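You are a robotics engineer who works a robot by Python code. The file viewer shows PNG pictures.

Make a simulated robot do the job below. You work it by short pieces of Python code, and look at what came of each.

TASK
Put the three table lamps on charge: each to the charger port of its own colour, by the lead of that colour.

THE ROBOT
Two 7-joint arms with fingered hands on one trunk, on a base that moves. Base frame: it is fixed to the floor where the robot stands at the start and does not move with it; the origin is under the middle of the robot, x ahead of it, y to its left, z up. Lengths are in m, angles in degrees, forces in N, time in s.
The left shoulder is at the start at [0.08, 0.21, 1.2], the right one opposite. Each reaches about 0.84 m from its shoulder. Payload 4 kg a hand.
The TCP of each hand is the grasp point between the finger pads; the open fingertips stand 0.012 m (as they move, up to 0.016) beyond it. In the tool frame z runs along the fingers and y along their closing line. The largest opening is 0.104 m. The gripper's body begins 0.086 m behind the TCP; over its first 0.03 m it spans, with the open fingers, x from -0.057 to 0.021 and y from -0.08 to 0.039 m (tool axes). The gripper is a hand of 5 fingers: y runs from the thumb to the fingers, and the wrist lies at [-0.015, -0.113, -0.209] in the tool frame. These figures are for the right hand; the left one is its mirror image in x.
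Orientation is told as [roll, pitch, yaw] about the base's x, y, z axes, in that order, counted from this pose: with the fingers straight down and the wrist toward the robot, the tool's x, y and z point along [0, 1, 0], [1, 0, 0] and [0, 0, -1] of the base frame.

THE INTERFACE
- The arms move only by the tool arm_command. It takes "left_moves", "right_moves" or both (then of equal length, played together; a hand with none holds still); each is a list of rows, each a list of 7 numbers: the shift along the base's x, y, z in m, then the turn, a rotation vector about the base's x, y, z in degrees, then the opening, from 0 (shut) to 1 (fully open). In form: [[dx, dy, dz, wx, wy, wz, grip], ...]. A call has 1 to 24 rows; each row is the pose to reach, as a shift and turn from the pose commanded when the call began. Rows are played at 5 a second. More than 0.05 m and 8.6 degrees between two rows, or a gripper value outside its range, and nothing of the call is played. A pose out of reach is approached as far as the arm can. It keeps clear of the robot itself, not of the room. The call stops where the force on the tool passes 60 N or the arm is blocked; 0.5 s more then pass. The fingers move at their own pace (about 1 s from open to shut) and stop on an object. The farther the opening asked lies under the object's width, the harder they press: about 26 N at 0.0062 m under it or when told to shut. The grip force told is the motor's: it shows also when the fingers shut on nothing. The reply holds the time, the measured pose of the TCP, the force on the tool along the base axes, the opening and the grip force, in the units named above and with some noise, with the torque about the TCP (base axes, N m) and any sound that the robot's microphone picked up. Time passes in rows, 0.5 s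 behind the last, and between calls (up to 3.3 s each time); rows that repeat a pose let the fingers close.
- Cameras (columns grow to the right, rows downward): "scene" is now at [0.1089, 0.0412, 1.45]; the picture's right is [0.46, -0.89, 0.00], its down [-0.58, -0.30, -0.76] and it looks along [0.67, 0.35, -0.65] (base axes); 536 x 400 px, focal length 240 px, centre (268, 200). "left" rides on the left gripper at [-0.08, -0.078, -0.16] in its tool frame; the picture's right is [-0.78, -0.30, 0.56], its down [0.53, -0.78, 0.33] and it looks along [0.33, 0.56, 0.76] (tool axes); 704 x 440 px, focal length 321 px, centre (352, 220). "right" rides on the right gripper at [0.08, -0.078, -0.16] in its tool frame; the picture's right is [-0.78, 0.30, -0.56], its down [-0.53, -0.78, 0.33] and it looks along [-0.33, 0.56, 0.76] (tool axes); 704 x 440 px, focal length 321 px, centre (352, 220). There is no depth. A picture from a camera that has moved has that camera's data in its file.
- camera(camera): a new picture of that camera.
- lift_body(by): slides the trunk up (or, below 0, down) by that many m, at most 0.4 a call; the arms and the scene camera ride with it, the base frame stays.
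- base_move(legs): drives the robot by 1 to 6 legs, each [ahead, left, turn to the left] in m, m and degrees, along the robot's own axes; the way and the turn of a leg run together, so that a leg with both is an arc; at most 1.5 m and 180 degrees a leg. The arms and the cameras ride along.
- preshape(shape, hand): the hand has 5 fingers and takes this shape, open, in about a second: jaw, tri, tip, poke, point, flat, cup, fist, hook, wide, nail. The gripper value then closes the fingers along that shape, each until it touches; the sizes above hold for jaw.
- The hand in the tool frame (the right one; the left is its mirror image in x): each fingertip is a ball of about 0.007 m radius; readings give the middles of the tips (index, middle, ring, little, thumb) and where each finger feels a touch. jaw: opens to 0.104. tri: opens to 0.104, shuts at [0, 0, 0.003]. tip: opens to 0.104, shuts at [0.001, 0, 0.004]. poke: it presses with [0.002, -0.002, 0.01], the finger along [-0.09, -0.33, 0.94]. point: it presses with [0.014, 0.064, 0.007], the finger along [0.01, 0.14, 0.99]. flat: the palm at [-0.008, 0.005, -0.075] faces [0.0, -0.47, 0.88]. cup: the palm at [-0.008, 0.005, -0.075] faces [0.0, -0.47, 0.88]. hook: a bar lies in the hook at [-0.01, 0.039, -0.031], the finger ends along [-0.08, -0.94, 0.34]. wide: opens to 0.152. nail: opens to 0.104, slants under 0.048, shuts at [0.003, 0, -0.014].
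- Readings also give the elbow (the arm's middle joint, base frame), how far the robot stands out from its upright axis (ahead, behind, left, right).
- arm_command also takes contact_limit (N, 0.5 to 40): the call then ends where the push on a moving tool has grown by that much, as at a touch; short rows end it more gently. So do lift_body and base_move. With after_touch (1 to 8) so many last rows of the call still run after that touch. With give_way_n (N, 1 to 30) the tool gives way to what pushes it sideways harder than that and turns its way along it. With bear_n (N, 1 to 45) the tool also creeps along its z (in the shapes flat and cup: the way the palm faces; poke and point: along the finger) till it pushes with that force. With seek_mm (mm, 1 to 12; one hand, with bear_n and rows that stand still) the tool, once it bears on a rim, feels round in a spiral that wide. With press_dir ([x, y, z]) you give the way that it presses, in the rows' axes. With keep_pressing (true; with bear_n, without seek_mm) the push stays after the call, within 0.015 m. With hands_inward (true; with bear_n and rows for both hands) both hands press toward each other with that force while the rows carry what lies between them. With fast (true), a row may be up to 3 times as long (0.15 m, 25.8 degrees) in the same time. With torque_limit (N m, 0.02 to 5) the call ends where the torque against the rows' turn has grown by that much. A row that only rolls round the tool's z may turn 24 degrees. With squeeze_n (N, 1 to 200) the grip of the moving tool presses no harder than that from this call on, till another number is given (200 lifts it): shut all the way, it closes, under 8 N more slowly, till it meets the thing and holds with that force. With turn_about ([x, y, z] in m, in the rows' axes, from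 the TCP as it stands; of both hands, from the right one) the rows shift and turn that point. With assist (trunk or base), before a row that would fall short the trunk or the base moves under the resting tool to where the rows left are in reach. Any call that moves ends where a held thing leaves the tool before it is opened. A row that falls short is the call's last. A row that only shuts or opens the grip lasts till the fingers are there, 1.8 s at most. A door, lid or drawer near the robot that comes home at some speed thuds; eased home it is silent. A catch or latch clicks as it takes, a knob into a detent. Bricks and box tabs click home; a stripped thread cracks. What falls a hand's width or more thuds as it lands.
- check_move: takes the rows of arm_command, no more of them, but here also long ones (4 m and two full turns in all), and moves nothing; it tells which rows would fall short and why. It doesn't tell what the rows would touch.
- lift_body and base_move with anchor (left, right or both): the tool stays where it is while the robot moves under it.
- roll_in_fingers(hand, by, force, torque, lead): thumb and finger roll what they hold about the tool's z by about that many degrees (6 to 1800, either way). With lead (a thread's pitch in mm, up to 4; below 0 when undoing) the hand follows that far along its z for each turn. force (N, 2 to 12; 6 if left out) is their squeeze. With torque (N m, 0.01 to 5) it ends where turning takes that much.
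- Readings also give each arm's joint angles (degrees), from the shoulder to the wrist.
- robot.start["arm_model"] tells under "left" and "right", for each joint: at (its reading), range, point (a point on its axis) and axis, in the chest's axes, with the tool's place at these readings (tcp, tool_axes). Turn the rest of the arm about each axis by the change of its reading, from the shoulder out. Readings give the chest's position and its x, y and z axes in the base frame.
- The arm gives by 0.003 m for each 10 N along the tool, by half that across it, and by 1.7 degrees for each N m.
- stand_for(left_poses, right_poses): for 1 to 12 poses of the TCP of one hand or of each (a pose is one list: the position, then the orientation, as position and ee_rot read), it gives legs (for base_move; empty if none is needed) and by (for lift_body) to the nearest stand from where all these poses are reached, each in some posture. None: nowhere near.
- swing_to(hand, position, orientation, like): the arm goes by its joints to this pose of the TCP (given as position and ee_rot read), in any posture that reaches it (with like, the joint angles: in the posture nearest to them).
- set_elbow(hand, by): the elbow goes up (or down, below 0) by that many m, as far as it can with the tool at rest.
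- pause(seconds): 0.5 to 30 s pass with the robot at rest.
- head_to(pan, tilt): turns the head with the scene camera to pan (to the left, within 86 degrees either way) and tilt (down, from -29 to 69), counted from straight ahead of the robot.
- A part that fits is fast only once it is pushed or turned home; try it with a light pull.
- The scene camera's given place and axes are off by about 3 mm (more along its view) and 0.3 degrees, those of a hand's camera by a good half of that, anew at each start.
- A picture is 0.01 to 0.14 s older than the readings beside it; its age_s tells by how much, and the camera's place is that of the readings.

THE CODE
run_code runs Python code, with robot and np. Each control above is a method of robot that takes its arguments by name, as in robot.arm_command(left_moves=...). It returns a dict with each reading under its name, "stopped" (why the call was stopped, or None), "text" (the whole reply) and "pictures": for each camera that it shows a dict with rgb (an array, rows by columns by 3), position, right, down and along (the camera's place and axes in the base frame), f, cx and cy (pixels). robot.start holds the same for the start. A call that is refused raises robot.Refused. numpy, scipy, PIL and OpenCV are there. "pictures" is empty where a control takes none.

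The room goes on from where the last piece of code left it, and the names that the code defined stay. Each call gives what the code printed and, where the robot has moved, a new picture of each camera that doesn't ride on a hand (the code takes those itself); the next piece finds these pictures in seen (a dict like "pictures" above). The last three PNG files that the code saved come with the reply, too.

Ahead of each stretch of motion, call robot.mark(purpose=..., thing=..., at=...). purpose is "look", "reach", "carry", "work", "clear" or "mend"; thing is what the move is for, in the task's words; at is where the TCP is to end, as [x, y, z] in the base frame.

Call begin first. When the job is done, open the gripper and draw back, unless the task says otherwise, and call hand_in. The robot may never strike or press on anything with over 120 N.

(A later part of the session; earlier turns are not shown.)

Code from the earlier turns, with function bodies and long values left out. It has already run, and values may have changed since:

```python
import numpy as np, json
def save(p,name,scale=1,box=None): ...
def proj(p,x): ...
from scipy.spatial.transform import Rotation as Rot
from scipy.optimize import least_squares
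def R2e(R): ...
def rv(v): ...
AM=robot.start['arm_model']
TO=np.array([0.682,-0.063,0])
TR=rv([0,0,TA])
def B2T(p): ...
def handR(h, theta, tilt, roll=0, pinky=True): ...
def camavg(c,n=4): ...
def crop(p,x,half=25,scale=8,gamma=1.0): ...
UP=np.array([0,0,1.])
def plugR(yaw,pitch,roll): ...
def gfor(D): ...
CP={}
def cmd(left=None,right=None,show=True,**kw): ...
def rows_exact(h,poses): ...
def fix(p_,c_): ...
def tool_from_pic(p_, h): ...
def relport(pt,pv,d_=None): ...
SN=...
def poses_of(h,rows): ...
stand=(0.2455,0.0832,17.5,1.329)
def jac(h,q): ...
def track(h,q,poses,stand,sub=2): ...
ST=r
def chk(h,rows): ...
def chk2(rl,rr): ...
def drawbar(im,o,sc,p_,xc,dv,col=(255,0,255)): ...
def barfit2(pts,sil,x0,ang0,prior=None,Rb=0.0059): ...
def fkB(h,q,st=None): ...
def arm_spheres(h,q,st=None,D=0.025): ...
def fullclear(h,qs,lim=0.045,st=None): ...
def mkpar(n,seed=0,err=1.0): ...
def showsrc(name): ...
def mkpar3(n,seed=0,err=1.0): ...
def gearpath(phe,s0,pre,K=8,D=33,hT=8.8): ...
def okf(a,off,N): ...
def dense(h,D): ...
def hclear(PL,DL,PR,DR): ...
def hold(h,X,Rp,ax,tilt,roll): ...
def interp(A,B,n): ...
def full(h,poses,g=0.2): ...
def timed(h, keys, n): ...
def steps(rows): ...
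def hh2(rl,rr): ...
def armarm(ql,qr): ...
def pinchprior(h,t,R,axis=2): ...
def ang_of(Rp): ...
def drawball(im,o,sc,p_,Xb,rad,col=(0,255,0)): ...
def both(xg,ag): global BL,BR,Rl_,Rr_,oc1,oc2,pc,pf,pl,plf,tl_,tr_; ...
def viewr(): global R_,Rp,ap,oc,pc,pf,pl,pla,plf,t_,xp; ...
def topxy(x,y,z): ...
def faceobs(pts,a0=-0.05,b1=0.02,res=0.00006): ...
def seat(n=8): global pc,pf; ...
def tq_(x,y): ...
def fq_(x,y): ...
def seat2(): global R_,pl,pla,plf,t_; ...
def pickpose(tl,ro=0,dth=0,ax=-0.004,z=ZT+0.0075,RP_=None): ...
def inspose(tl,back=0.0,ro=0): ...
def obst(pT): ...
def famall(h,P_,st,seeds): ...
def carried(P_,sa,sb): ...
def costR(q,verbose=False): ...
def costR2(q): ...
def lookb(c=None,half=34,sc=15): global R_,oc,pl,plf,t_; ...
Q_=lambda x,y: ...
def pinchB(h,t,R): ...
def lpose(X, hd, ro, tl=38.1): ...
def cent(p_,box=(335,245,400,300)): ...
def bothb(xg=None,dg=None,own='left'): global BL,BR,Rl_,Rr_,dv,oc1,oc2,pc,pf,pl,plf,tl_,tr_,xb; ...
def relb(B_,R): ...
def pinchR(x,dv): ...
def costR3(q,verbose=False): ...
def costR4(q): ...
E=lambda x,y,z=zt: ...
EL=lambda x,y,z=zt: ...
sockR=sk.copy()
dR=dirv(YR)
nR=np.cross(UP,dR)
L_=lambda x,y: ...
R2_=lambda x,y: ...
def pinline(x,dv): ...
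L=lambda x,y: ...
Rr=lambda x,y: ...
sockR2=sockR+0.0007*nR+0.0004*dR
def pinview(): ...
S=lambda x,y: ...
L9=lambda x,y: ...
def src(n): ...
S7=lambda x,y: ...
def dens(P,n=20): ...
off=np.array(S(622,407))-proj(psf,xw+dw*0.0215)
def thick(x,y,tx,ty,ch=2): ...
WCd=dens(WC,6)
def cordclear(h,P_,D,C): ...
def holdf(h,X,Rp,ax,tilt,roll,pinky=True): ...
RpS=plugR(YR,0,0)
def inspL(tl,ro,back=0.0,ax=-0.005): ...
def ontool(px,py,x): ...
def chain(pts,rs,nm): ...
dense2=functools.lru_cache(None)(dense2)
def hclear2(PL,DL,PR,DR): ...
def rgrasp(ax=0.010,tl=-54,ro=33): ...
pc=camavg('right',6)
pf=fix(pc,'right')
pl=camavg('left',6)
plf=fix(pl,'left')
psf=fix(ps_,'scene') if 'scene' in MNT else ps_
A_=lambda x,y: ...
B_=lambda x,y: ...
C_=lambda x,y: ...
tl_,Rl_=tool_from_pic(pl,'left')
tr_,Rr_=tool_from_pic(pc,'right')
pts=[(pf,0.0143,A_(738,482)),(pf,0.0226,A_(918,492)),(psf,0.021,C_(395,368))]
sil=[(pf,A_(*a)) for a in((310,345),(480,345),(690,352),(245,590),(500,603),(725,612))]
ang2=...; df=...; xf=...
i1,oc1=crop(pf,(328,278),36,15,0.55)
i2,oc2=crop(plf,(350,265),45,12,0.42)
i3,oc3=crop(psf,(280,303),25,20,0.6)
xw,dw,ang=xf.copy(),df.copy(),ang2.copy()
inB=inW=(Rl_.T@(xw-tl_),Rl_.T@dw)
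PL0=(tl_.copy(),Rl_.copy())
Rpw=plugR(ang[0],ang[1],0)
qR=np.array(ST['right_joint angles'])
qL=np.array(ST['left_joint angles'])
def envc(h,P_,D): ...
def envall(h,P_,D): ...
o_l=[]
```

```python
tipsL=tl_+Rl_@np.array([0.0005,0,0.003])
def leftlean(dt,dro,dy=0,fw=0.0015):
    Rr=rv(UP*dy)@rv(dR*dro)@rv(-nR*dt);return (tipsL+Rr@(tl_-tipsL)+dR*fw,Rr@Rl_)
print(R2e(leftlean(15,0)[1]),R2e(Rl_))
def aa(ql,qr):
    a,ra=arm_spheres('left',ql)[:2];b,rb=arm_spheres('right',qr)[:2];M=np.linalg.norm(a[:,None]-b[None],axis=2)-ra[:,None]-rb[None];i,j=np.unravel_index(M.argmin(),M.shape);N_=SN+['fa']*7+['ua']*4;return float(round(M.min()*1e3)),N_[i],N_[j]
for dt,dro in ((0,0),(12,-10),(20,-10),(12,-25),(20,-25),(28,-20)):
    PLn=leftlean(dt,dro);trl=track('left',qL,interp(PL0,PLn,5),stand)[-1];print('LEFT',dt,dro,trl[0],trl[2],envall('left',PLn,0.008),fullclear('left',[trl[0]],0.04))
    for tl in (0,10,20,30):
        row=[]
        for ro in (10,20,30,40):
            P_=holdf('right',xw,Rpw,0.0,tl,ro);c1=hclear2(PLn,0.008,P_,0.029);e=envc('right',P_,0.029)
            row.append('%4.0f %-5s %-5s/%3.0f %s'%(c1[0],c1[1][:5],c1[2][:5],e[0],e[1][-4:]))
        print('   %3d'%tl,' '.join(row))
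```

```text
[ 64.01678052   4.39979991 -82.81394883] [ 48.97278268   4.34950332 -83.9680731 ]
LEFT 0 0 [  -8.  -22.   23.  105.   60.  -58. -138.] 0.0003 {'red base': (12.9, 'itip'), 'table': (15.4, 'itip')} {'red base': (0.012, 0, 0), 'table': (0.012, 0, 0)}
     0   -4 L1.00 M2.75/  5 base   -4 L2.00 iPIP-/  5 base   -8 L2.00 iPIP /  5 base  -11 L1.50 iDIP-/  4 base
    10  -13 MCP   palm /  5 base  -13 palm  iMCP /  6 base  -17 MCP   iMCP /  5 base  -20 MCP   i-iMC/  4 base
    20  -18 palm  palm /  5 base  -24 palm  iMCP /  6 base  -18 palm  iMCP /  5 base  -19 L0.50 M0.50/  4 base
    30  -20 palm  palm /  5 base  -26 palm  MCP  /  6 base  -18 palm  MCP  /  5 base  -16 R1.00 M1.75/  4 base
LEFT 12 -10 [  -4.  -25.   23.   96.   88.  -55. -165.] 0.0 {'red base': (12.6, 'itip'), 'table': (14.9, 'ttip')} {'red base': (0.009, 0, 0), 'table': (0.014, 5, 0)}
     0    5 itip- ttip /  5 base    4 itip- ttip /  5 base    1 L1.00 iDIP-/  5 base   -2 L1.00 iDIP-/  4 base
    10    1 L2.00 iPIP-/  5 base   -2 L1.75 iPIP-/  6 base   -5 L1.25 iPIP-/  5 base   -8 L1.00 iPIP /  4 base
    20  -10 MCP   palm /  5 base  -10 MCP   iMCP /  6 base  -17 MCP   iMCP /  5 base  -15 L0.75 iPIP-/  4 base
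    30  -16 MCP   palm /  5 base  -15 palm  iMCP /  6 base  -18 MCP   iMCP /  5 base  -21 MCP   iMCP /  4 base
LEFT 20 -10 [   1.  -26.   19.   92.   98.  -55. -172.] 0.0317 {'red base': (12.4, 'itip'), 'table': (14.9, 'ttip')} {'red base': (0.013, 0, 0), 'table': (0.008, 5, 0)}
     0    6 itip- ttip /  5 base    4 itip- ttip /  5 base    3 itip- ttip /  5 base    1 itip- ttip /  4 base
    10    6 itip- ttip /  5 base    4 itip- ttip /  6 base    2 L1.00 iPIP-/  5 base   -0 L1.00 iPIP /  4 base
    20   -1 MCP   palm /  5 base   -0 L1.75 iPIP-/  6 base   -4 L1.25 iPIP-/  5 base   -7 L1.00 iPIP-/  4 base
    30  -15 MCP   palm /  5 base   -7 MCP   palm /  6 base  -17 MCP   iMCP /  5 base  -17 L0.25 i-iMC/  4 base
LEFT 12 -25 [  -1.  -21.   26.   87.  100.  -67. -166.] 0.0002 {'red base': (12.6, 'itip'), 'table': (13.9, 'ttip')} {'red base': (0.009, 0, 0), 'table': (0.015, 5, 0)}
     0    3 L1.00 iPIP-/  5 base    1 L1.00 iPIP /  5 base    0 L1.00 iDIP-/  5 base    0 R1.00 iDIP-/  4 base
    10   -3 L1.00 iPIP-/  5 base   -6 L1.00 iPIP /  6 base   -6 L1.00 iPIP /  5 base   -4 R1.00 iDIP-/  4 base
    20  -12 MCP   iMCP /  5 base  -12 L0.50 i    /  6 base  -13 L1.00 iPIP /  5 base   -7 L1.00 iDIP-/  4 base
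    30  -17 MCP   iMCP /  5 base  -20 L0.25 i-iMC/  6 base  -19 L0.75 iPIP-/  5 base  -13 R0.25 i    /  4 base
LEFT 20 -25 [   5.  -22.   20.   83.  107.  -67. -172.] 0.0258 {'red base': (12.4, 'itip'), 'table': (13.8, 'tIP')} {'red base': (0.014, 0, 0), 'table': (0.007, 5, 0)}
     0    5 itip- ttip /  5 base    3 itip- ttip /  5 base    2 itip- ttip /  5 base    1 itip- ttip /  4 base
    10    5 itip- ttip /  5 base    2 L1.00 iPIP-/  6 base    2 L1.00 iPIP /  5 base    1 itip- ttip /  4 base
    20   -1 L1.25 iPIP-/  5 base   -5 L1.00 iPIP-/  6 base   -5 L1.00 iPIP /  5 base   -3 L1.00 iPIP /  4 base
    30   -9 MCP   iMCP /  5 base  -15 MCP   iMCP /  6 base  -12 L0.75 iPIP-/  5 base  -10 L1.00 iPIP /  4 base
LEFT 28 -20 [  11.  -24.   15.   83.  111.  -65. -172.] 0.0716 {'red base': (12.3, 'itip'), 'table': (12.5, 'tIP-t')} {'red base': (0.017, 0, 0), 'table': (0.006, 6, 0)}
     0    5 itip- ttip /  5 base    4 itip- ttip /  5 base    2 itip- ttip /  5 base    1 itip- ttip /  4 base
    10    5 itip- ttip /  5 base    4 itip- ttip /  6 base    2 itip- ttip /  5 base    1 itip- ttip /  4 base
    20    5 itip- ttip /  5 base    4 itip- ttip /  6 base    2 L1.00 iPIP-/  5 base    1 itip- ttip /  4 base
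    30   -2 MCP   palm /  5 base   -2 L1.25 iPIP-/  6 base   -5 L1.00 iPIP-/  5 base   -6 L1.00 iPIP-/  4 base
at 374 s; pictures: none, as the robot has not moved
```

```python
CP['left']=(tl_.copy(),CP['left'][1])
for dt,dro,dy in ((14,0,0),(20,0,0),(25,0,0),(20,-10,0),(25,-10,0),(20,5,-10),(25,0,-10),(25,-10,-15),(20,0,10)):
    PLn=leftlean(dt,dro,dy);rows=rows_exact('left',[(p_,R,0.0) for p_,R in interp(PL0,PLn,5)])
    trl=track('left',qL,interp(PL0,PLn,5),stand)[-1]
    b=[]
    for tl in range(-5,31,3):
        c=max((min(hclear2(PLn,0.008,holdf('right',xw,Rpw,0.001,tl,ro),0.029)[0],envall('right',holdf('right',xw,Rpw,0.001,tl,ro),0.029).get('red shade',(30,))[0]-8),ro) for ro in (5,10,15,20,25))
        if c[0]>=3.5: b=(tl,c)
    print(dt,dro,dy,trl[0],trl[2],chk('left',rows)[:90],b)
for tl in (0,8,15):
    for ro in (10,20,30,40):
        P_=holdf('right',sockR2-dR*(0.0143-0.007),RpS,0.001,tl,ro);e=envall('right',P_,0.024);hs,nm=dense2('right',0.024);X=P_[0]+hs[:,:3]@P_[1].T;kb=[i for i,n in enumerate(nm) if n[0] in 'MRL']
        print(tl,ro,e,'knuckles-base',(obst((X[kb]-TO)@TR)['red base']-hs[kb,3]).min().round(3),track('right',qR,interp(CP['right'],P_,8),stand)[-1][::2])
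```

```text
14 0 0 [  -6.  -28.   19.  101.   81.  -47. -166.] 0.0 every row is in reach (10, (3.5, 20))
20 0 0 [  -3.  -29.   17.   97.   91.  -46. -172.] 0.0291 every row is in reach (16, (3.7, 20))
25 0 0 [   1.  -29.   15.   95.   97.  -48. -172.] 0.0662 every row is in reach (19, (4.8, 25))
20 -10 0 [   1.  -26.   19.   92.   98.  -55. -172.] 0.0317 every row is in reach (16, (4.9, 10))
25 -10 0 [   5.  -27.   16.   90.  103.  -56. -172.] 0.063 every row is in reach (22, (4.0, 15))
20 5 -10 [  -8.  -25.   26.   96.   85.  -57. -172.] 0.0301 every row is in reach (19, (3.5, 15))
25 0 -10 [  -5.  -24.   25.   91.   94.  -62. -172.] 0.0604 every row is in reach (22, (4.9, 10))
25 -10 -15 [  -5.  -18.   32.   83.   95.  -77. -172.] 0.0489 every row is in reach (16, (5.6, 5))
20 0 10 [   1.  -32.    8.  100.   94.  -31. -172.] 0.0345 every row is in reach (4, (3.5, 25))
0 10 {'red shade': (10.1, 'flange'), 'red stem': (-14.3, 'MCP'), 'red base': (-6.7, 'tIP-t'), 'table': (13.7, 'ttip')} knuckles-base 0.006 (array([-27.,  32., -16.,  58.,  49., -63., -63.]), 0.0)
0 20 {'red stem': (-6.0, 'L1.00'), 'red base': (-8.1, 'tIP-t'), 'table': (11.7, 'ttip')} knuckles-base 0.004 (array([-25.,  29., -13.,  58.,  60., -61., -75.]), 0.0002)
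0 30 {'red stem': (0.3, 'L1.00'), 'red base': (-9.5, 'tIP-t'), 'table': (9.7, 'ttip')} knuckles-base 0.002 (array([-25.,  26.,  -9.,  54.,  73., -60., -88.]), 0.0001)
0 40 {'red stem': (7.5, 'L1.00'), 'red base': (-8.4, 'tIP-t'), 'table': (8.0, 'ttip')} knuckles-base -0.002 (array([ -25.,   26.,   -4.,   48.,   86.,  -63., -102.]), 0.0003)
8 10 {'red shade': (17.7, 'flange'), 'red stem': (-1.8, 'MCP'), 'red base': (-3.8, 'tIP'), 'table': (13.7, 'ttip')} knuckles-base 0.007 (array([-28.,  27., -17.,  65.,  43., -58., -62.]), 0.0)
8 20 {'red stem': (1.3, 'L1.00'), 'red base': (-4.2, 'tIP-t'), 'table': (11.7, 'ttip')} knuckles-base 0.005 (array([-26.,  23., -13.,  65.,  56., -54., -75.]), 0.0)
8 30 {'red stem': (6.7, 'L1.00'), 'red base': (-4.6, 'tIP-t'), 'table': (9.7, 'ttip')} knuckles-base 0.003 (array([-26.,  21.,  -9.,  62.,  71., -53., -90.]), 0.0001)
8 40 {'red stem': (13.6, 'R1.00'), 'red base': (-4.5, 'tIP-t'), 'table': (8.0, 'ttip')} knuckles-base -0.001 (array([ -26.,   20.,   -4.,   55.,   86.,  -55., -106.]), 0.0)
15 10 {'red shade': (22.9, 'palm'), 'red stem': (6.8, 'L1.00'), 'red base': (-2.6, 'ttip'), 'table': (13.7, 'ttip')} knuckles-base 0.008 (array([-29.,  23., -17.,  70.,  37., -53., -62.]), 0.0)
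15 20 {'red stem': (8.1, 'L1.00'), 'red base': (-2.5, 'ttip'), 'table': (11.7, 'ttip')} knuckles-base 0.007 (array([-27.,  19., -13.,  70.,  52., -48., -76.]), 0.0)
15 30 {'red stem': (13.0, 'L1.00'), 'red base': (-2.5, 'ttip'), 'table': (9.7, 'ttip')} knuckles-base 0.004 (array([-27.,  16.,  -9.,  66.,  69., -46., -93.]), 0.0002)
15 40 {'red stem': (19.0, 'R1.00'), 'red base': (-2.4, 'ttip'), 'table': (8.0, 'ttip')} knuckles-base 0.001 (array([ -28.,   15.,   -5.,   60.,   88.,  -48., -110.]), 0.0)
at 374 s; pictures: scene
```

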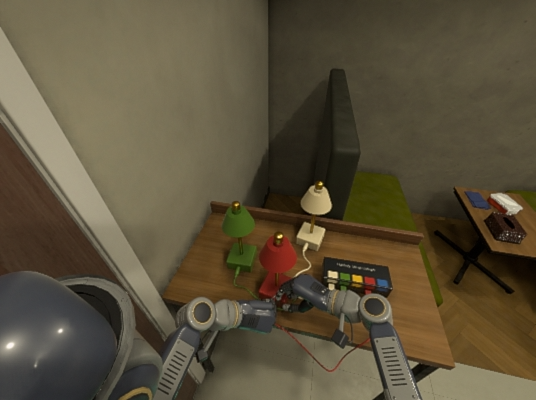

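```python
def iknull(h,q0,P_,qt,w,st=None):
    rg=np.array(AM[h]['range'])
    def f(q):
        p_,Rq,_=fkB(h,q,st);return np.r_[(p_-P_[0])*1000,Rot.from_matrix(Rq@P_[1].T).as_rotvec()*200,(q-qt)*w]
    o=least_squares(f,np.clip(q0,rg[:,0]+1,rg[:,1]-1),bounds=(rg[:,0],rg[:,1]));return o.x,np.abs(o.fun[:6]).max()
PLn=leftlean(22,-4,-4)
for q7 in (-172,-165,-155,-140):
    qt=qL.copy();qt[6]=q7;q,e=iknull('left',qL,PLn,qt,np.array([0.001]*6+[0.1]))
    print(q.round(),round(e,2),B2T(fkB('left',q)[2][3]).round(3),fullclear('left',[q],0.1),aa(q,qR))
rows=rows_exact('left',[(*leftlean(22*f,-4*f,-4*f,0.0015*f),0.0) for f in (0.04,0.14,0.27,0.42,0.58,0.73,0.86,0.96,1.0)])
print(robot.check_move(left_moves=[[float(x) for x in w] for w in rows])['text'][:600])
print([hclear2(P_,0.008,(tr_,Rr_),0.03) for P_ in poses_of('left',rows)][::2])
```

```text
[ -11.  -27.   26.   97.   90.  -51. -172.] 17.97 [-0.414  0.64   1.022] {'red shade': (0.086, 13, 0), 'red stem': (0.047, 5, 0), 'red base': (0.009, 0, 0), 'table': (0.022, 5, 0), 'handle': (0.071, 29, 0)} (23.0, 'iDIP', 'ttip')
[ -11.  -27.   26.   97.   90.  -51. -172.] 17.97 [-0.414  0.64   1.022] {'red shade': (0.086, 13, 0), 'red stem': (0.047, 5, 0), 'red base': (0.009, 0, 0), 'table': (0.022, 5, 0), 'handle': (0.071, 29, 0)} (23.0, 'iDIP', 'ttip')
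[ -11.  -27.   26.   97.   90.  -51. -172.] 17.97 [-0.414  0.64   1.022] {'red shade': (0.086, 13, 0), 'red stem': (0.047, 5, 0), 'red base': (0.009, 0, 0), 'table': (0.022, 5, 0), 'handle': (0.071, 29, 0)} (23.0, 'iDIP', 'ttip')
[ -11.  -27.   26.   97.   90.  -51. -172.] 17.97 [-0.414  0.64   1.022] {'red shade': (0.086, 13, 0), 'red stem': (0.047, 5, 0), 'red base': (0.009, 0, 0), 'table': (0.022, 5, 0), 'handle': (0.071, 29, 0)} (23.0, 'iDIP', 'ttip')
every row is in reach
left fingertips at the last pose, as now bent (base frame): [[0.564, 0.409, 0.843], [0.508, 0.412, 0.873], [0.507, 0.414, 0.891], [0.506, 0.416, 0.903], [0.564, 0.418, 0.848]]
[(12.6, 'R1.00', 'itip'), (16.5, 'R1.00', 'itip'), (21.6, 'R1.00', 'itip'), (26.1, 'R1.00', 'itip'), (28.1, 'M1.00', 'ttip')]
at 374 s; pictures: scene
```

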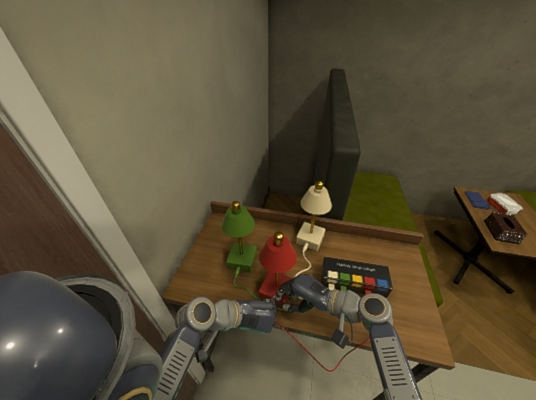

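```python
def manifold(h,q0,P_,n=14,step=6):
    out=[]
    for sg in (-1,1):
        q=np.array(q0,float);prev=None
        for i in range(n):
            Rc=rv([0,0,stand[2]]);c=np.array([stand[0],stand[1],stand[3]]);pc_=Rc.T@(P_[0]-c);Rcc=Rc.T@P_[1]
            for _ in range(30):
                p0,R0q,J,pts=jac(h,q);e=np.r_[pc_-p0,Rot.from_matrix(Rcc@R0q.T).as_rotvec()*0.2]
                if np.linalg.norm(e)<2e-4: break
                dq=J.T@np.linalg.solve(J@J.T+1e-10*np.eye(6),e);q=q+dq*min(1,5/np.abs(dq).max())
            out.append((sg*i,q.round(),B2T(fkB(h,q)[2][3]).round(3)))
            nv=np.linalg.svd(J)[2][-1];nv*=np.sign(nv@prev) if prev is not None else sg*np.sign(nv[2]);prev=nv;q=q+nv*step
    return sorted(out,key=lambda o:o[0])
for a in ((22,-4,-4),(16,0,0),(18,6,0)):
    print(a)
    for o in manifold('left',qL,leftlean(*a),10,12)[::2]: print('  ',o)
```

```text
(22, -4, -4)
   (-9, array([  82.,  -27.,  -22.,   93.,   63.,  -90., -191.]), array([-0.336,  0.445,  1.021]))
   (-7, array([  64.,  -24.,  -13.,   93.,   71.,  -82., -188.]), array([-0.367,  0.48 ,  1.015]))
   (-5, array([  45.,  -23.,   -3.,   93.,   78.,  -75., -186.]), array([-0.39 ,  0.515,  1.012]))
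   (-3, array([  25.,  -23.,    7.,   93.,   84.,  -68., -184.]), array([-0.406,  0.554,  1.013]))
   (-1, array([   6.,  -25.,   17.,   93.,   92.,  -60., -184.]), array([-0.416,  0.596,  1.016]))
   (0, array([  -3.,  -26.,   22.,   93.,   96.,  -56., -184.]), array([-0.418,  0.619,  1.02 ]))
   (2, array([ -21.,  -30.,   28.,   93.,  106.,  -46., -186.]), array([-0.414,  0.669,  1.03 ]))
   (4, array([ -36.,  -35.,   32.,   93.,  119.,  -38., -192.]), array([-0.4  ,  0.718,  1.045]))
   (6, array([ -48.,  -40.,   34.,   93.,  135.,  -31., -201.]), array([-0.378,  0.758,  1.061]))
   (8, array([ -57.,  -44.,   33.,   93.,  153.,  -26., -214.]), array([-0.354,  0.787,  1.076]))
(16, 0, 0)
   (-9, array([  80.,  -31.,  -24.,  100.,   56.,  -83., -185.]), array([-0.349,  0.431,  1.032]))
   (-7, array([  62.,  -28.,  -15.,  100.,   63.,  -75., -180.]), array([-0.382,  0.471,  1.024]))
   (-5, array([  43.,  -26.,   -6.,  100.,   69.,  -67., -176.]), array([-0.405,  0.513,  1.02 ]))
   (-3, array([  23.,  -26.,    4.,  100.,   75.,  -59., -174.]), array([-0.419,  0.557,  1.019]))
   (-1, array([   4.,  -27.,   14.,  100.,   81.,  -51., -171.]), array([-0.426,  0.604,  1.023]))
   (0, array([  -5.,  -29.,   19.,  100.,   84.,  -46., -171.]), array([-0.426,  0.629,  1.026]))
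   (2, array([ -23.,  -32.,   26.,  100.,   93.,  -36., -170.]), array([-0.418,  0.682,  1.037]))
   (4, array([ -40.,  -37.,   31.,  100.,  104.,  -26., -173.]), array([-0.397,  0.735,  1.053]))
   (6, array([ -51.,  -42.,   32.,  100.,  120.,  -18., -182.]), array([-0.371,  0.772,  1.07 ]))
   (8, array([ -58.,  -45.,   32.,  100.,  137.,  -13., -195.]), array([-0.351,  0.793,  1.081]))
(18, 6, 0)
   (-9, array([  79.,  -33.,  -23.,  101.,   54.,  -80., -191.]), array([-0.356,  0.423,  1.04 ]))
   (-7, array([  61.,  -30.,  -16.,  101.,   61.,  -71., -185.]), array([-0.391,  0.466,  1.03 ]))
   (-5, array([  42.,  -28.,   -7.,  101.,   67.,  -63., -181.]), array([-0.414,  0.512,  1.025]))
   (-3, array([  22.,  -28.,    3.,  101.,   73.,  -54., -177.]), array([-0.428,  0.559,  1.024]))
   (-1, array([   3.,  -29.,   13.,  101.,   78.,  -45., -174.]), array([-0.432,  0.609,  1.027]))
   (0, array([  -6.,  -30.,   17.,  101.,   81.,  -41., -173.]), array([-0.431,  0.635,  1.031]))
   (2, array([ -25.,  -34.,   24.,  101.,   88.,  -30., -171.]), array([-0.419,  0.69 ,  1.041]))
   (4, array([ -42.,  -39.,   29.,  101.,   99.,  -19., -173.]), array([-0.394,  0.743,  1.058]))
   (6, array([ -53.,  -43.,   30.,  101.,  115.,  -11., -182.]), array([-0.367,  0.777,  1.072]))
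   (8, array([ -58.,  -45.,   31.,  101.,  132.,   -8., -196.]), array([-0.351,  0.792,  1.081]))
at 374 s; pictures: none, as the robot has not moved
```

```python
o_l=[]
GR={(tl,ro):holdf('right',xw,Rpw,0.001,tl,ro) for tl in range(4,23,3) for ro in (5,10,15,20,25,30)}
GR={k:P_ for k,P_ in GR.items() if envall('right',P_,0.029).get('red shade',(30,))[0]>12}
for dro in (-16,-8,0,8):
  for dy in (-16,-8,0):
    for dt in (18,16,14,12,10):
        PLn=leftlean(dt,dro,dy);trl=track('left',qL,interp(PL0,PLn,5),stand)[-1]
        if trl[0][6]>=-168 and trl[2]<0.001: break
    b=[(k,hclear2(PLn,0.008,P_,0.029)) for k,P_ in GR.items()];b=[x for x in b if x[1][0]>=3.5]
    if b: print(dt,dro,dy,trl[0],max(b,key=lambda x:(x[0][0],x[1][0])))
```

```text
14 -8 0 [  -4.  -26.   21.   97.   89.  -53. -168.] ((10, 10), (4.2, 'R1.00', 'tIP-t'))
12 0 -8 [  -8.  -23.   27.   99.   78.  -60. -165.] ((4, 15), (5.0, 'L2.00', 'iPIP-i'))
14 0 0 [  -6.  -28.   19.  101.   81.  -47. -166.] ((10, 20), (3.5, 'L2.00', 'iPIP-i'))
12 8 -16 [ -11.  -21.   30.  100.   71.  -66. -168.] ((10, 10), (3.8, 'R1.00', 'tIP-t'))
14 8 -8 [  -9.  -26.   23.  102.   73.  -53. -167.] ((10, 20), (3.8, 'R1.00', 'tIP-t'))
16 8 0 [  -7.  -30.   17.  103.   74.  -40. -166.] ((10, 30), (4.1, 'R1.00', 'tIP-t'))
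at 374 s; pictures: none, as the robot has not moved
```

```python
PLn=leftlean(14,-3,0,0.001)
rows=rows_exact('left',[(*leftlean(14*f,-3*f,0,0.001*f),0.0) for f in (0.06,0.2,0.4,0.6,0.8,0.94,1.0)])
print(np.round(rows[-1],4),chk('left',rows))
robot.mark(purpose='mend',thing='red lead, round plug (make room for the right hand to take it)',at=list(map(float,PLn[0])))
r=cmd(left=rows)
def viewc():
    global pc,pf,pl,plf,tl_,Rl_,tr_,Rr_,oc1,oc2
    pc=camavg('right',6);pf=fix(pc,'right');pl=camavg('left',6);plf=fix(pl,'left');tl_,Rl_=tool_from_pic(pl,'left');tr_,Rr_=tool_from_pic(pc,'right')
    i1,oc1=crop(pf,xw,36,15,0.55);i2,oc2=crop(plf,xw-dw*0.012,42,12,0.42);print(oc1,oc2)
    drawbar(i1,oc1,15,pf,xw,dw).save('a.png');drawbar(i2,oc2,12,plf,xw,dw).save('b.png')
viewc()
```

```text
[  0.0007   0.0001  -0.0007  -1.3012 -14.1176   0.6098   0.    ] every row is in reach
t 375.5 stopped: None {}
  left [0.5596, 0.4142, 0.8475] [62.9, 1.5, -82.7] F [0.9, 0.4, 0.2] T [0.01, 0.01, 0.01] w 0.0001 gf 6.5
     q [-4.6, -28.3, 19.5, 100.2, 84.1, -48.5, -167.0] elbowT [-0.427  0.626  1.024] tips [-0.0019, 0.0042, 0.0034] [0.0029, -0.0051, 0.0039]
   >> left_touch: [[0.0012, 0.004, -0.0151], -, -, -, -]
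   >> left joints allow a turn about the tool's z of: [160.0, -60.0]
(285, 238) (293, 242)
at 375 s; pictures: scene, a.png, b.png
```

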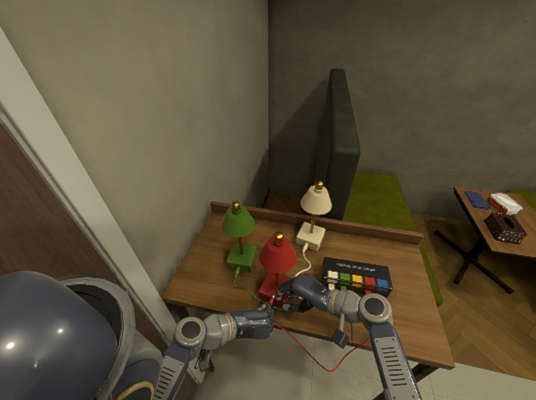

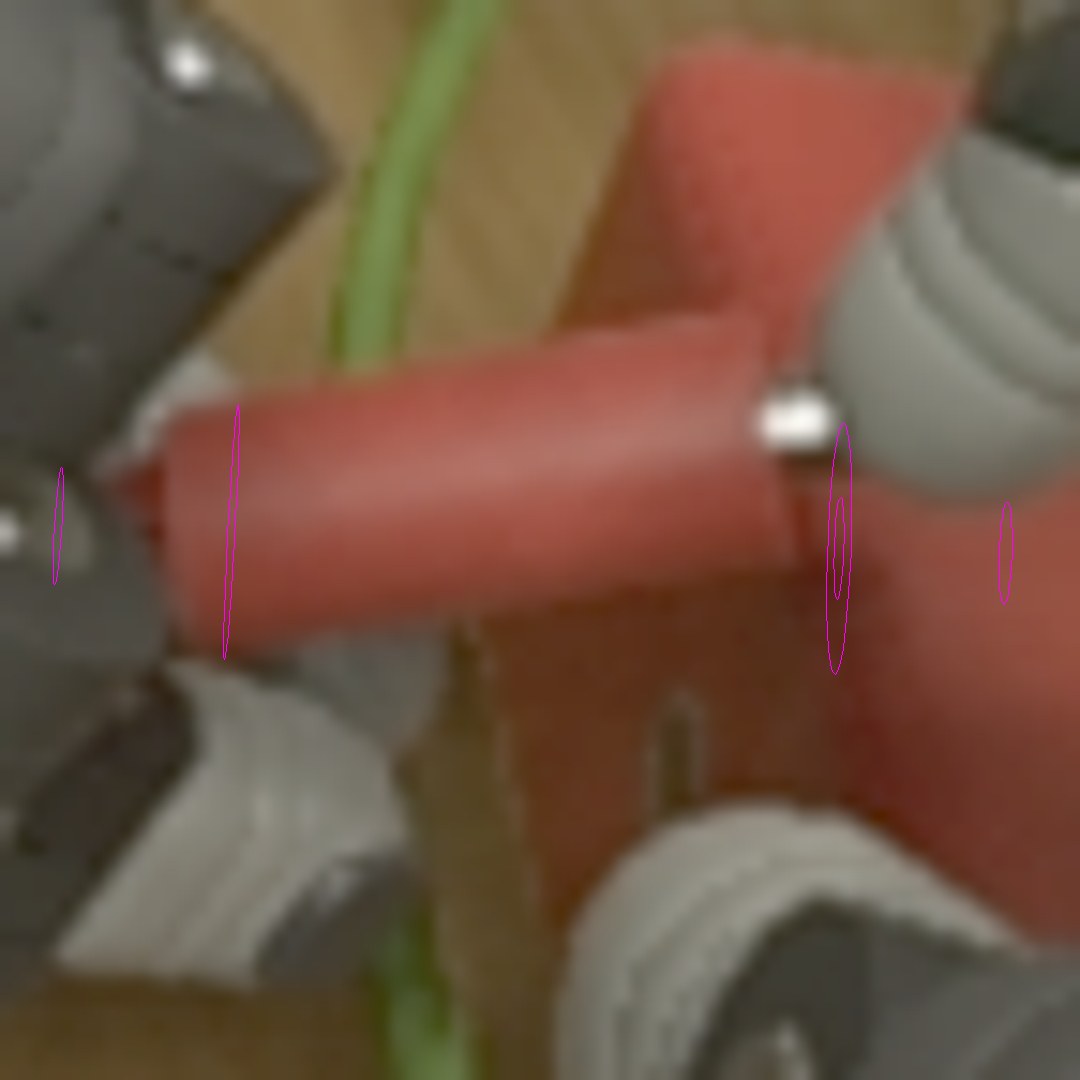

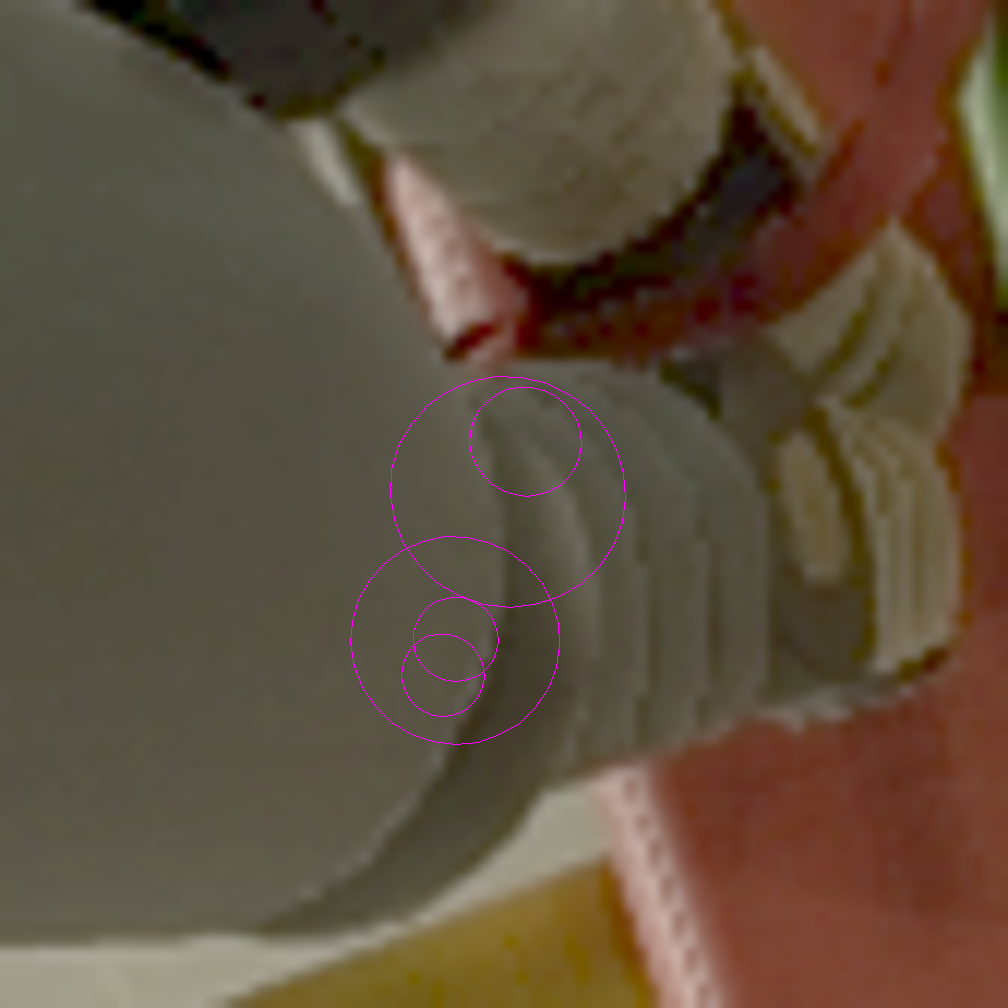

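```python
xp,dp=tl_+Rl_@inW[0],Rl_@inW[1]
A_=lambda x,y:(oc1[0]+x/15,oc1[1]+y/15)
pts=[(pf,0.0143,A_(775,435)),(pf,-0.0143,A_(175,540))]
sil=[(pf,A_(*a)) for a in((250,398),(480,352),(730,308),(260,655),(500,612),(780,562))]
ap=np.array([np.degrees(np.arctan2(dp[1],dp[0])),np.degrees(np.arcsin(dp[2]))])
xf,ang2,res=barfit2(pts,sil,xp,ap,prior=lambda x,d:np.r_[(x[:3]-d*0.0223-(xp-dp*0.0223))*500,(x[3:]-ap)*0.1])
df=plugR(ang2[0],ang2[1],0)[:,0];print(ap,ang2,res,(xf-xp)*1e3,relport(xf,sockR,dR),'in tool',Rl_.T@(xf-tl_),Rl_.T@df,inW)
i1,oc1=crop(pf,xw,36,15,0.55);drawbar(i1,oc1,15,pf,xp,dp,(0,255,255));drawbar(i1,oc1,15,pf,xf,df).save('a.png')
save(pf,'b.png',2)
```

```text
[-2.5489735  28.26673532] [-2.83937706 28.83063121] [ 0.  -0.2 -0.2  0.  -0.   0.3  0.2  0.   0.   0.1  0.3  0.1  0.3 -0.   0.1] [0.42429147 0.20118534 0.77156483] [-17.15  -4.85  20.88] in tool [ 0.0208537   0.00264694 -0.00228746] [0.82541982 0.14009303 0.54686018] (array([ 0.01996731,  0.00281371, -0.00233555]), array([0.82009708, 0.13674815, 0.55564442]))
at 375 s; pictures: a.png, b.png
```

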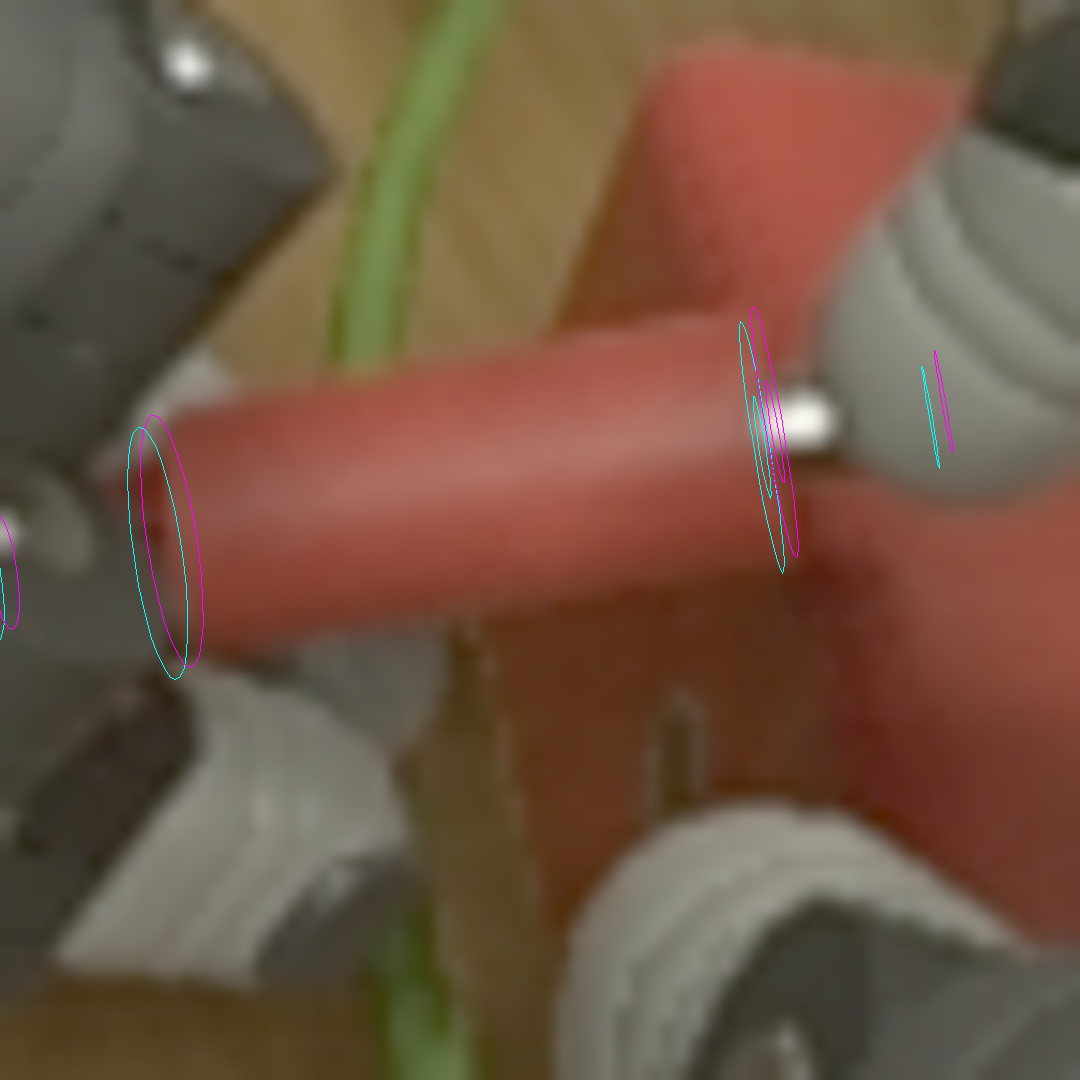

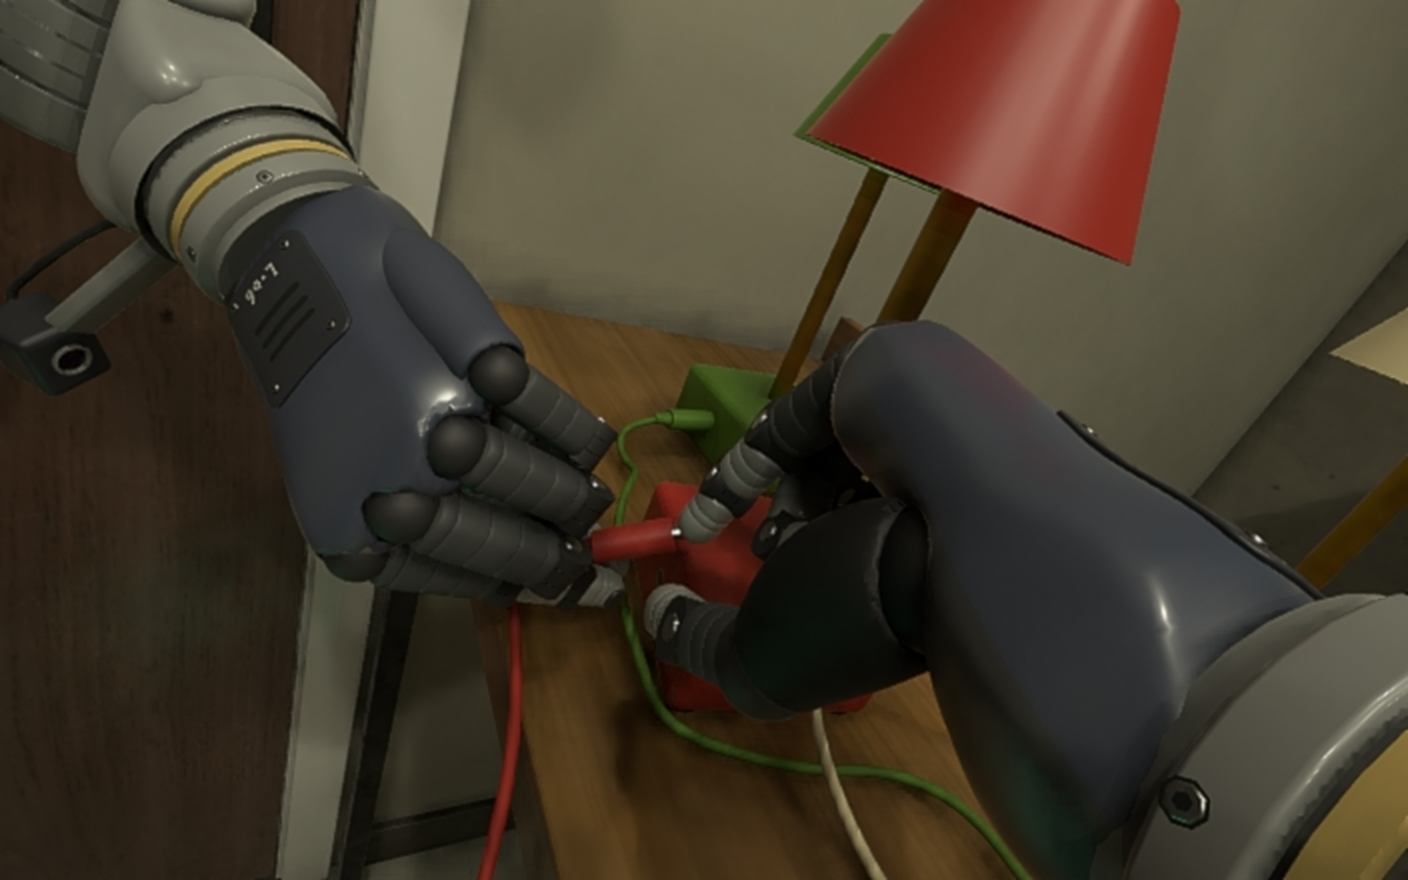

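```python
inW=((Rl_.T@(xf-tl_)+inW[0])/2,(Rl_.T@df+inW[1])/np.linalg.norm(Rl_.T@df+inW[1]));inB=inW
qL=np.array(ST['left_joint angles']);qR=np.array(ST['right_joint angles'])
def left_for(X,yaw,pitch,roll):
    # left pose that puts the boot-held plug at X with this direction; roll as in hold()
    Rp=plugR(yaw,pitch,0);Rh=Rp@handR('left',0,34,roll);d0=Rh@inW[1];w=np.cross(d0,Rp[:,0]);Rh=rv(np.degrees(np.arcsin(np.linalg.norm(w)))*w/np.linalg.norm(w))@Rh
    return (X-Rh@inW[0],Rh)
XH=sockR-dR*0.050-nR*0.008+UP*0.055;yawH,pitH=0,8
RpH=plugR(yawH,pitH,0)
for roL in (0,-12):
  PLh=left_for(XH,yawH,pitH,roL);PL2=hold('left',XH,RpH,-0.0055,33,roL-3)
  print('left',roL,R2e(PLh[1]).round(),track('left',qL,interp(CP['left'],PLh,6)+[PL2],stand)[-2:],envall('left',PLh,0.008))
  for tl in (-40,-30,-20,-10):
    row=[]
    for ro in (30,40,50,60,70):
        P_=holdf('right',XH,RpH,0.008,tl,ro)
        c=[hclear2(PLh,0.008,P_,0.031)[0],hclear2(PLh,0.031,P_,0.024)[0],hclear2(PL2,0.031,P_,0.024)[0],hclear2(PL2,0.024,P_,0.031)[0]]
        tr=track('right',qR,interp(CP['right'],P_,6),stand)[-1];fc=fullclear('right',[tr[0]],1);k=min(fc,key=lambda k:fc[k][0])
        row.append('%s %2.0f%s q7 %d|'%(np.round(c).astype(int),min(fc[k][0]*1e3,envc('right',P_,0.03)[0]),k[-4:],tr[0][6]))
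    print(tl,' '.join(row))
```

```text
left 0 [ 42.  -1. -82.] [(array([  -9.,  -28.,   25.,  116.,   61.,  -65., -124.]), array([-0.419,  0.635,  1.023]), 0.0), (array([ -12.,  -20.,   34.,  114.,   64.,  -81., -127.]), array([-0.383,  0.624,  1.004]), 0.0)] {}
-40 [10  8  0  0] -1stem q7 -73| [9 7 2 2] -0stem q7 -85| [8 7 3 3]  6stem q7 -100| [7 7 4 4] -10hade q7 -122| [7 8 6 6] -11hade q7 -137|
-30 [10  8  0  0] -2hade q7 -71| [9 7 2 2]  5hade q7 -84| [8 7 3 3] 12hade q7 -97| [7 7 4 4] 21stem q7 -111| [7 8 6 6] -8hade q7 -133|
-20 [9 8 0 0] -1hade q7 -71| [ 5  5  0 -1]  5hade q7 -84| [ 4  3  0 -1] 15hade q7 -98| [4 4 2 2] 27hade q7 -111| [5 6 2 1] -3able q7 -125|
-10 [ 4  2 -8 -8] -1hade q7 -72| [  0   0  -9 -10] 10hade q7 -87| [-2 -2 -6 -7] 19hade q7 -101| [ 0 -2 -4 -4] 34hade q7 -115| [ 2  2 -3 -4] -4able q7 -127|
left -12 [ 40. -13. -84.] [(array([ -10.,  -25.,   33.,  109.,   75.,  -73., -129.]), array([-0.405,  0.63 ,  1.015]), 0.0), (array([ -13.,  -16.,   42.,  105.,   76.,  -88., -130.]), array([-0.367,  0.616,  0.997]), 0.0)] {}
-40 [9 7 2 2] -1stem q7 -73| [8 7 3 3] -0stem q7 -85| [7 8 5 5]  6stem q7 -100| [7 8 6 6] -10hade q7 -122| [6 9 8 8] -11hade q7 -137|
-30 [9 7 2 2] -2hade q7 -71| [8 7 3 3]  5hade q7 -84| [7 7 4 5] 12hade q7 -97| [6 8 6 6] 21stem q7 -111| [6 8 8 8] -8hade q7 -133|
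-20 [ 4  5 -1 -1] -1hade q7 -71| [ 4  3  1 -1]  5hade q7 -84| [5 4 2 1] 15hade q7 -98| [5 5 3 2] 27hade q7 -111| [4 5 6 5] -3able q7 -125|
-10 [ -1  -1  -9 -10] -1hade q7 -72| [-2 -2 -5 -7] 10hade q7 -87| [ 1 -1 -4 -4] 19hade q7 -101| [ 2  1 -2 -4] 34hade q7 -115| [2 1 2 1] -4able q7 -127|
at 375 s; pictures: none, as the robot has not moved
```

```python
XH=sockR-dR*0.054-nR*0.008+UP*0.058;RpH=plugR(yawH,pitH,0)
PLh=left_for(XH,yawH,pitH,-12);PRh=holdf('right',XH,RpH,0.008,-27,59);PRa=(PRh[0]-PRh[1][:,2]*0.022,PRh[1]);g32=gfor(0.032)
CP['left']=(tl_.copy(),CP['left'][1])
N=11
rl=timed('left',[(4,CP['left'][0]*0.6+PLh[0]*0.4-dR*0.004-UP*0.004,interp(CP['left'],PLh,10)[3][1],0.0),(N,PLh[0],PLh[1],0.0)],N)
mR=interp(CP['right'],PRa,10)
rr=timed('right',[(5,mR[4][0]-nR*0.014-dR*0.006-UP*0.003,mR[3][1],g32),(N,PRa[0],PRa[1],g32)],N)
pL,pR=poses_of('left',rl),poses_of('right',rr)
trL=track('left',qL,pL,stand);trR=track('right',qR,pR+[PRh],stand)
print(steps(rl),steps(rr),trL[-1],trR[-1],R2e(PRh[1]),sep='\n')
print([hclear2(a,0.008,b,0.032)[0] for a,b in zip(pL,pR)],[aa(a[0],b[0]) for a,b in zip(trL,trR)][::2])
print(fullclear('left',[t[0] for t in trL],0.06),fullclear('right',[t[0] for t in trR],0.05),[envc('right',P_,0.032) for P_ in pR][::2])
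hs,nm=dense2('right',0.032)
def toplug(PL_,PR_):
    pp=np.array([PL_[0]+PL_[1]@(inW[0]+inW[1]*s) for s in np.linspace(-0.014,0.022,13)]);return float(round((np.linalg.norm((PR_[0]+hs[:,:3]@PR_[1].T)[:,None]-pp[None],axis=2)-hs[:,3][:,None]).min()*1e3,1))
print('to plug',[toplug(a,b) for a,b in zip(pL,pR)],'white',[float(round(cordclear('right',P_,0.032,WCd),3)) for P_ in pR])
print('plug vs base',[float(round(min(obst((np.array([P_[0]+P_[1]@(inW[0]+inW[1]*s) for s in (0.0143,0.0226)])-TO)@TR)['red base']),4)) for P_ in pL])
print(chk2(rl,rr))
```

```text
(np.float64(0.008), np.float64(3.5))
(np.float64(0.007), np.float64(4.7))
(array([ -10.,  -26.,   33.,  110.,   75.,  -73., -128.]), array([-0.409,  0.632,  1.018]), 0.0)
(array([ -23.,   32.,   -2.,   34.,   98.,  -87., -108.]), array([-0.235,  0.198,  1.016]), 0.0)
[ 11.73702206 -58.08414314 103.04104866]
[21.7, 21.7, 21.6, 20.6, 19.7, 18.9, 17.4, 15.7, 14.4, 13.5, 13.3] [(21.0, 'iDIP', 'ttip'), (36.0, 'lPIP', 'iDIP'), (29.0, 'iDIP', 'ttip'), (25.0, 'iDIP', 'ttip'), (19.0, 'itip', 'ttip'), (20.0, 'itip', 'ttip')]
{'red stem': (0.055, 5, 0), 'red base': (0.017, 0, 0), 'table': (0.017, 5, 0), 'handle': (0.049, 32, 10)} {'red shade': (0.022, 16, 9), 'red stem': (0.029, 13, 11), 'red base': (0.012, 5, 0), 'table': (0.038, 32, 11)} [(13.5, 'red base', 'ttip'), (24.0, 'red base', 'ttip'), (33.3, 'red base', 'ttip'), (32.0, 'red shade', 'MCP'), (25.2, 'red shade', 'MCP'), (21.4, 'red shade', 'MCP')]
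to plug [16.5, 18.4, 21.2, 24.2, 25.5, 24.3, 22.4, 20.3, 18.9, 18.1, 17.6] white [0.015, 0.019, 0.023, 0.028, 0.032, 0.034, 0.037, 0.037, 0.037, 0.036, 0.036]
plug vs base [0.011, 0.0153, 0.0201, 0.0247, 0.0291, 0.034, 0.0392, 0.044, 0.048, 0.0508, 0.0518]
every row is in reach
left
at 375 s; pictures: scene
```

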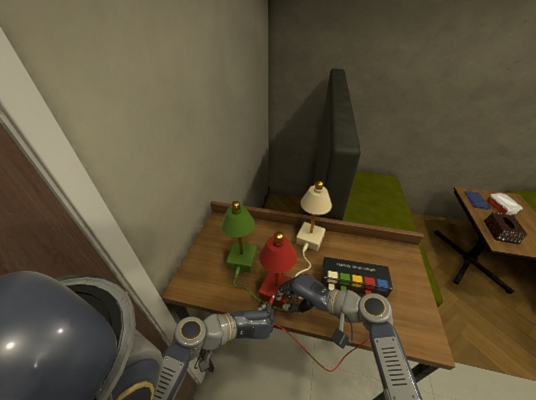

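```python
robot.mark(purpose='mend',thing='red lead, round plug (to the right hand, to grip it anew)',at=list(map(float,PLh[0])))
r=cmd(left=rl,right=rr)
bothb();save(pf,'c.png',2)
```

```text
t 378.2 stopped: None {}
  left [0.5182, 0.4021, 0.8879] [40.0, -12.7, -83.4] F [1.2, -0.2, -0.3] T [0.04, -0.02, 0.02] w 0.0001 gf 5.9
     q [-9.7, -26.2, 32.4, 110.8, 75.3, -73.0, -128.1] elbowT [-0.406  0.634  1.019] tips [-0.0019, 0.0042, 0.0034] [0.0029, -0.0051, 0.0039]
  right [0.5503, 0.382, 0.916] [11.9, -58.3, 103.0] F [0.1, 0.3, 1.1] T [-0.02, 0.0, 0.01] w 0.0168 gf 0.1
     q [-20.8, 30.4, -1.4, 39.3, 97.1, -89.6, -104.3] elbowT [-0.24   0.191  1.011] tips [0.0003, 0.0149, 0.0043] [-0.0007, -0.0153, 0.003]
   >> left_touch: [[0.0011, 0.0035, -0.0156], -, -, -, -]
   >> left joints allow a turn about the tool's z of: [100.0, -70.0]
   >> right joints allow a turn about the tool's z of: [270.0, -50.0]
(278, 242) (296, 256)
L along/closing/beyond [[-15.0, 3.6, 17.2], [-12.1, -6.2, 14.9]]
R along/closing/beyond [[16.2, 12.8, -20.6], [17.6, -17.4, -21.4]]
at 378 s; pictures: scene, a.png, b.png, c.png
```

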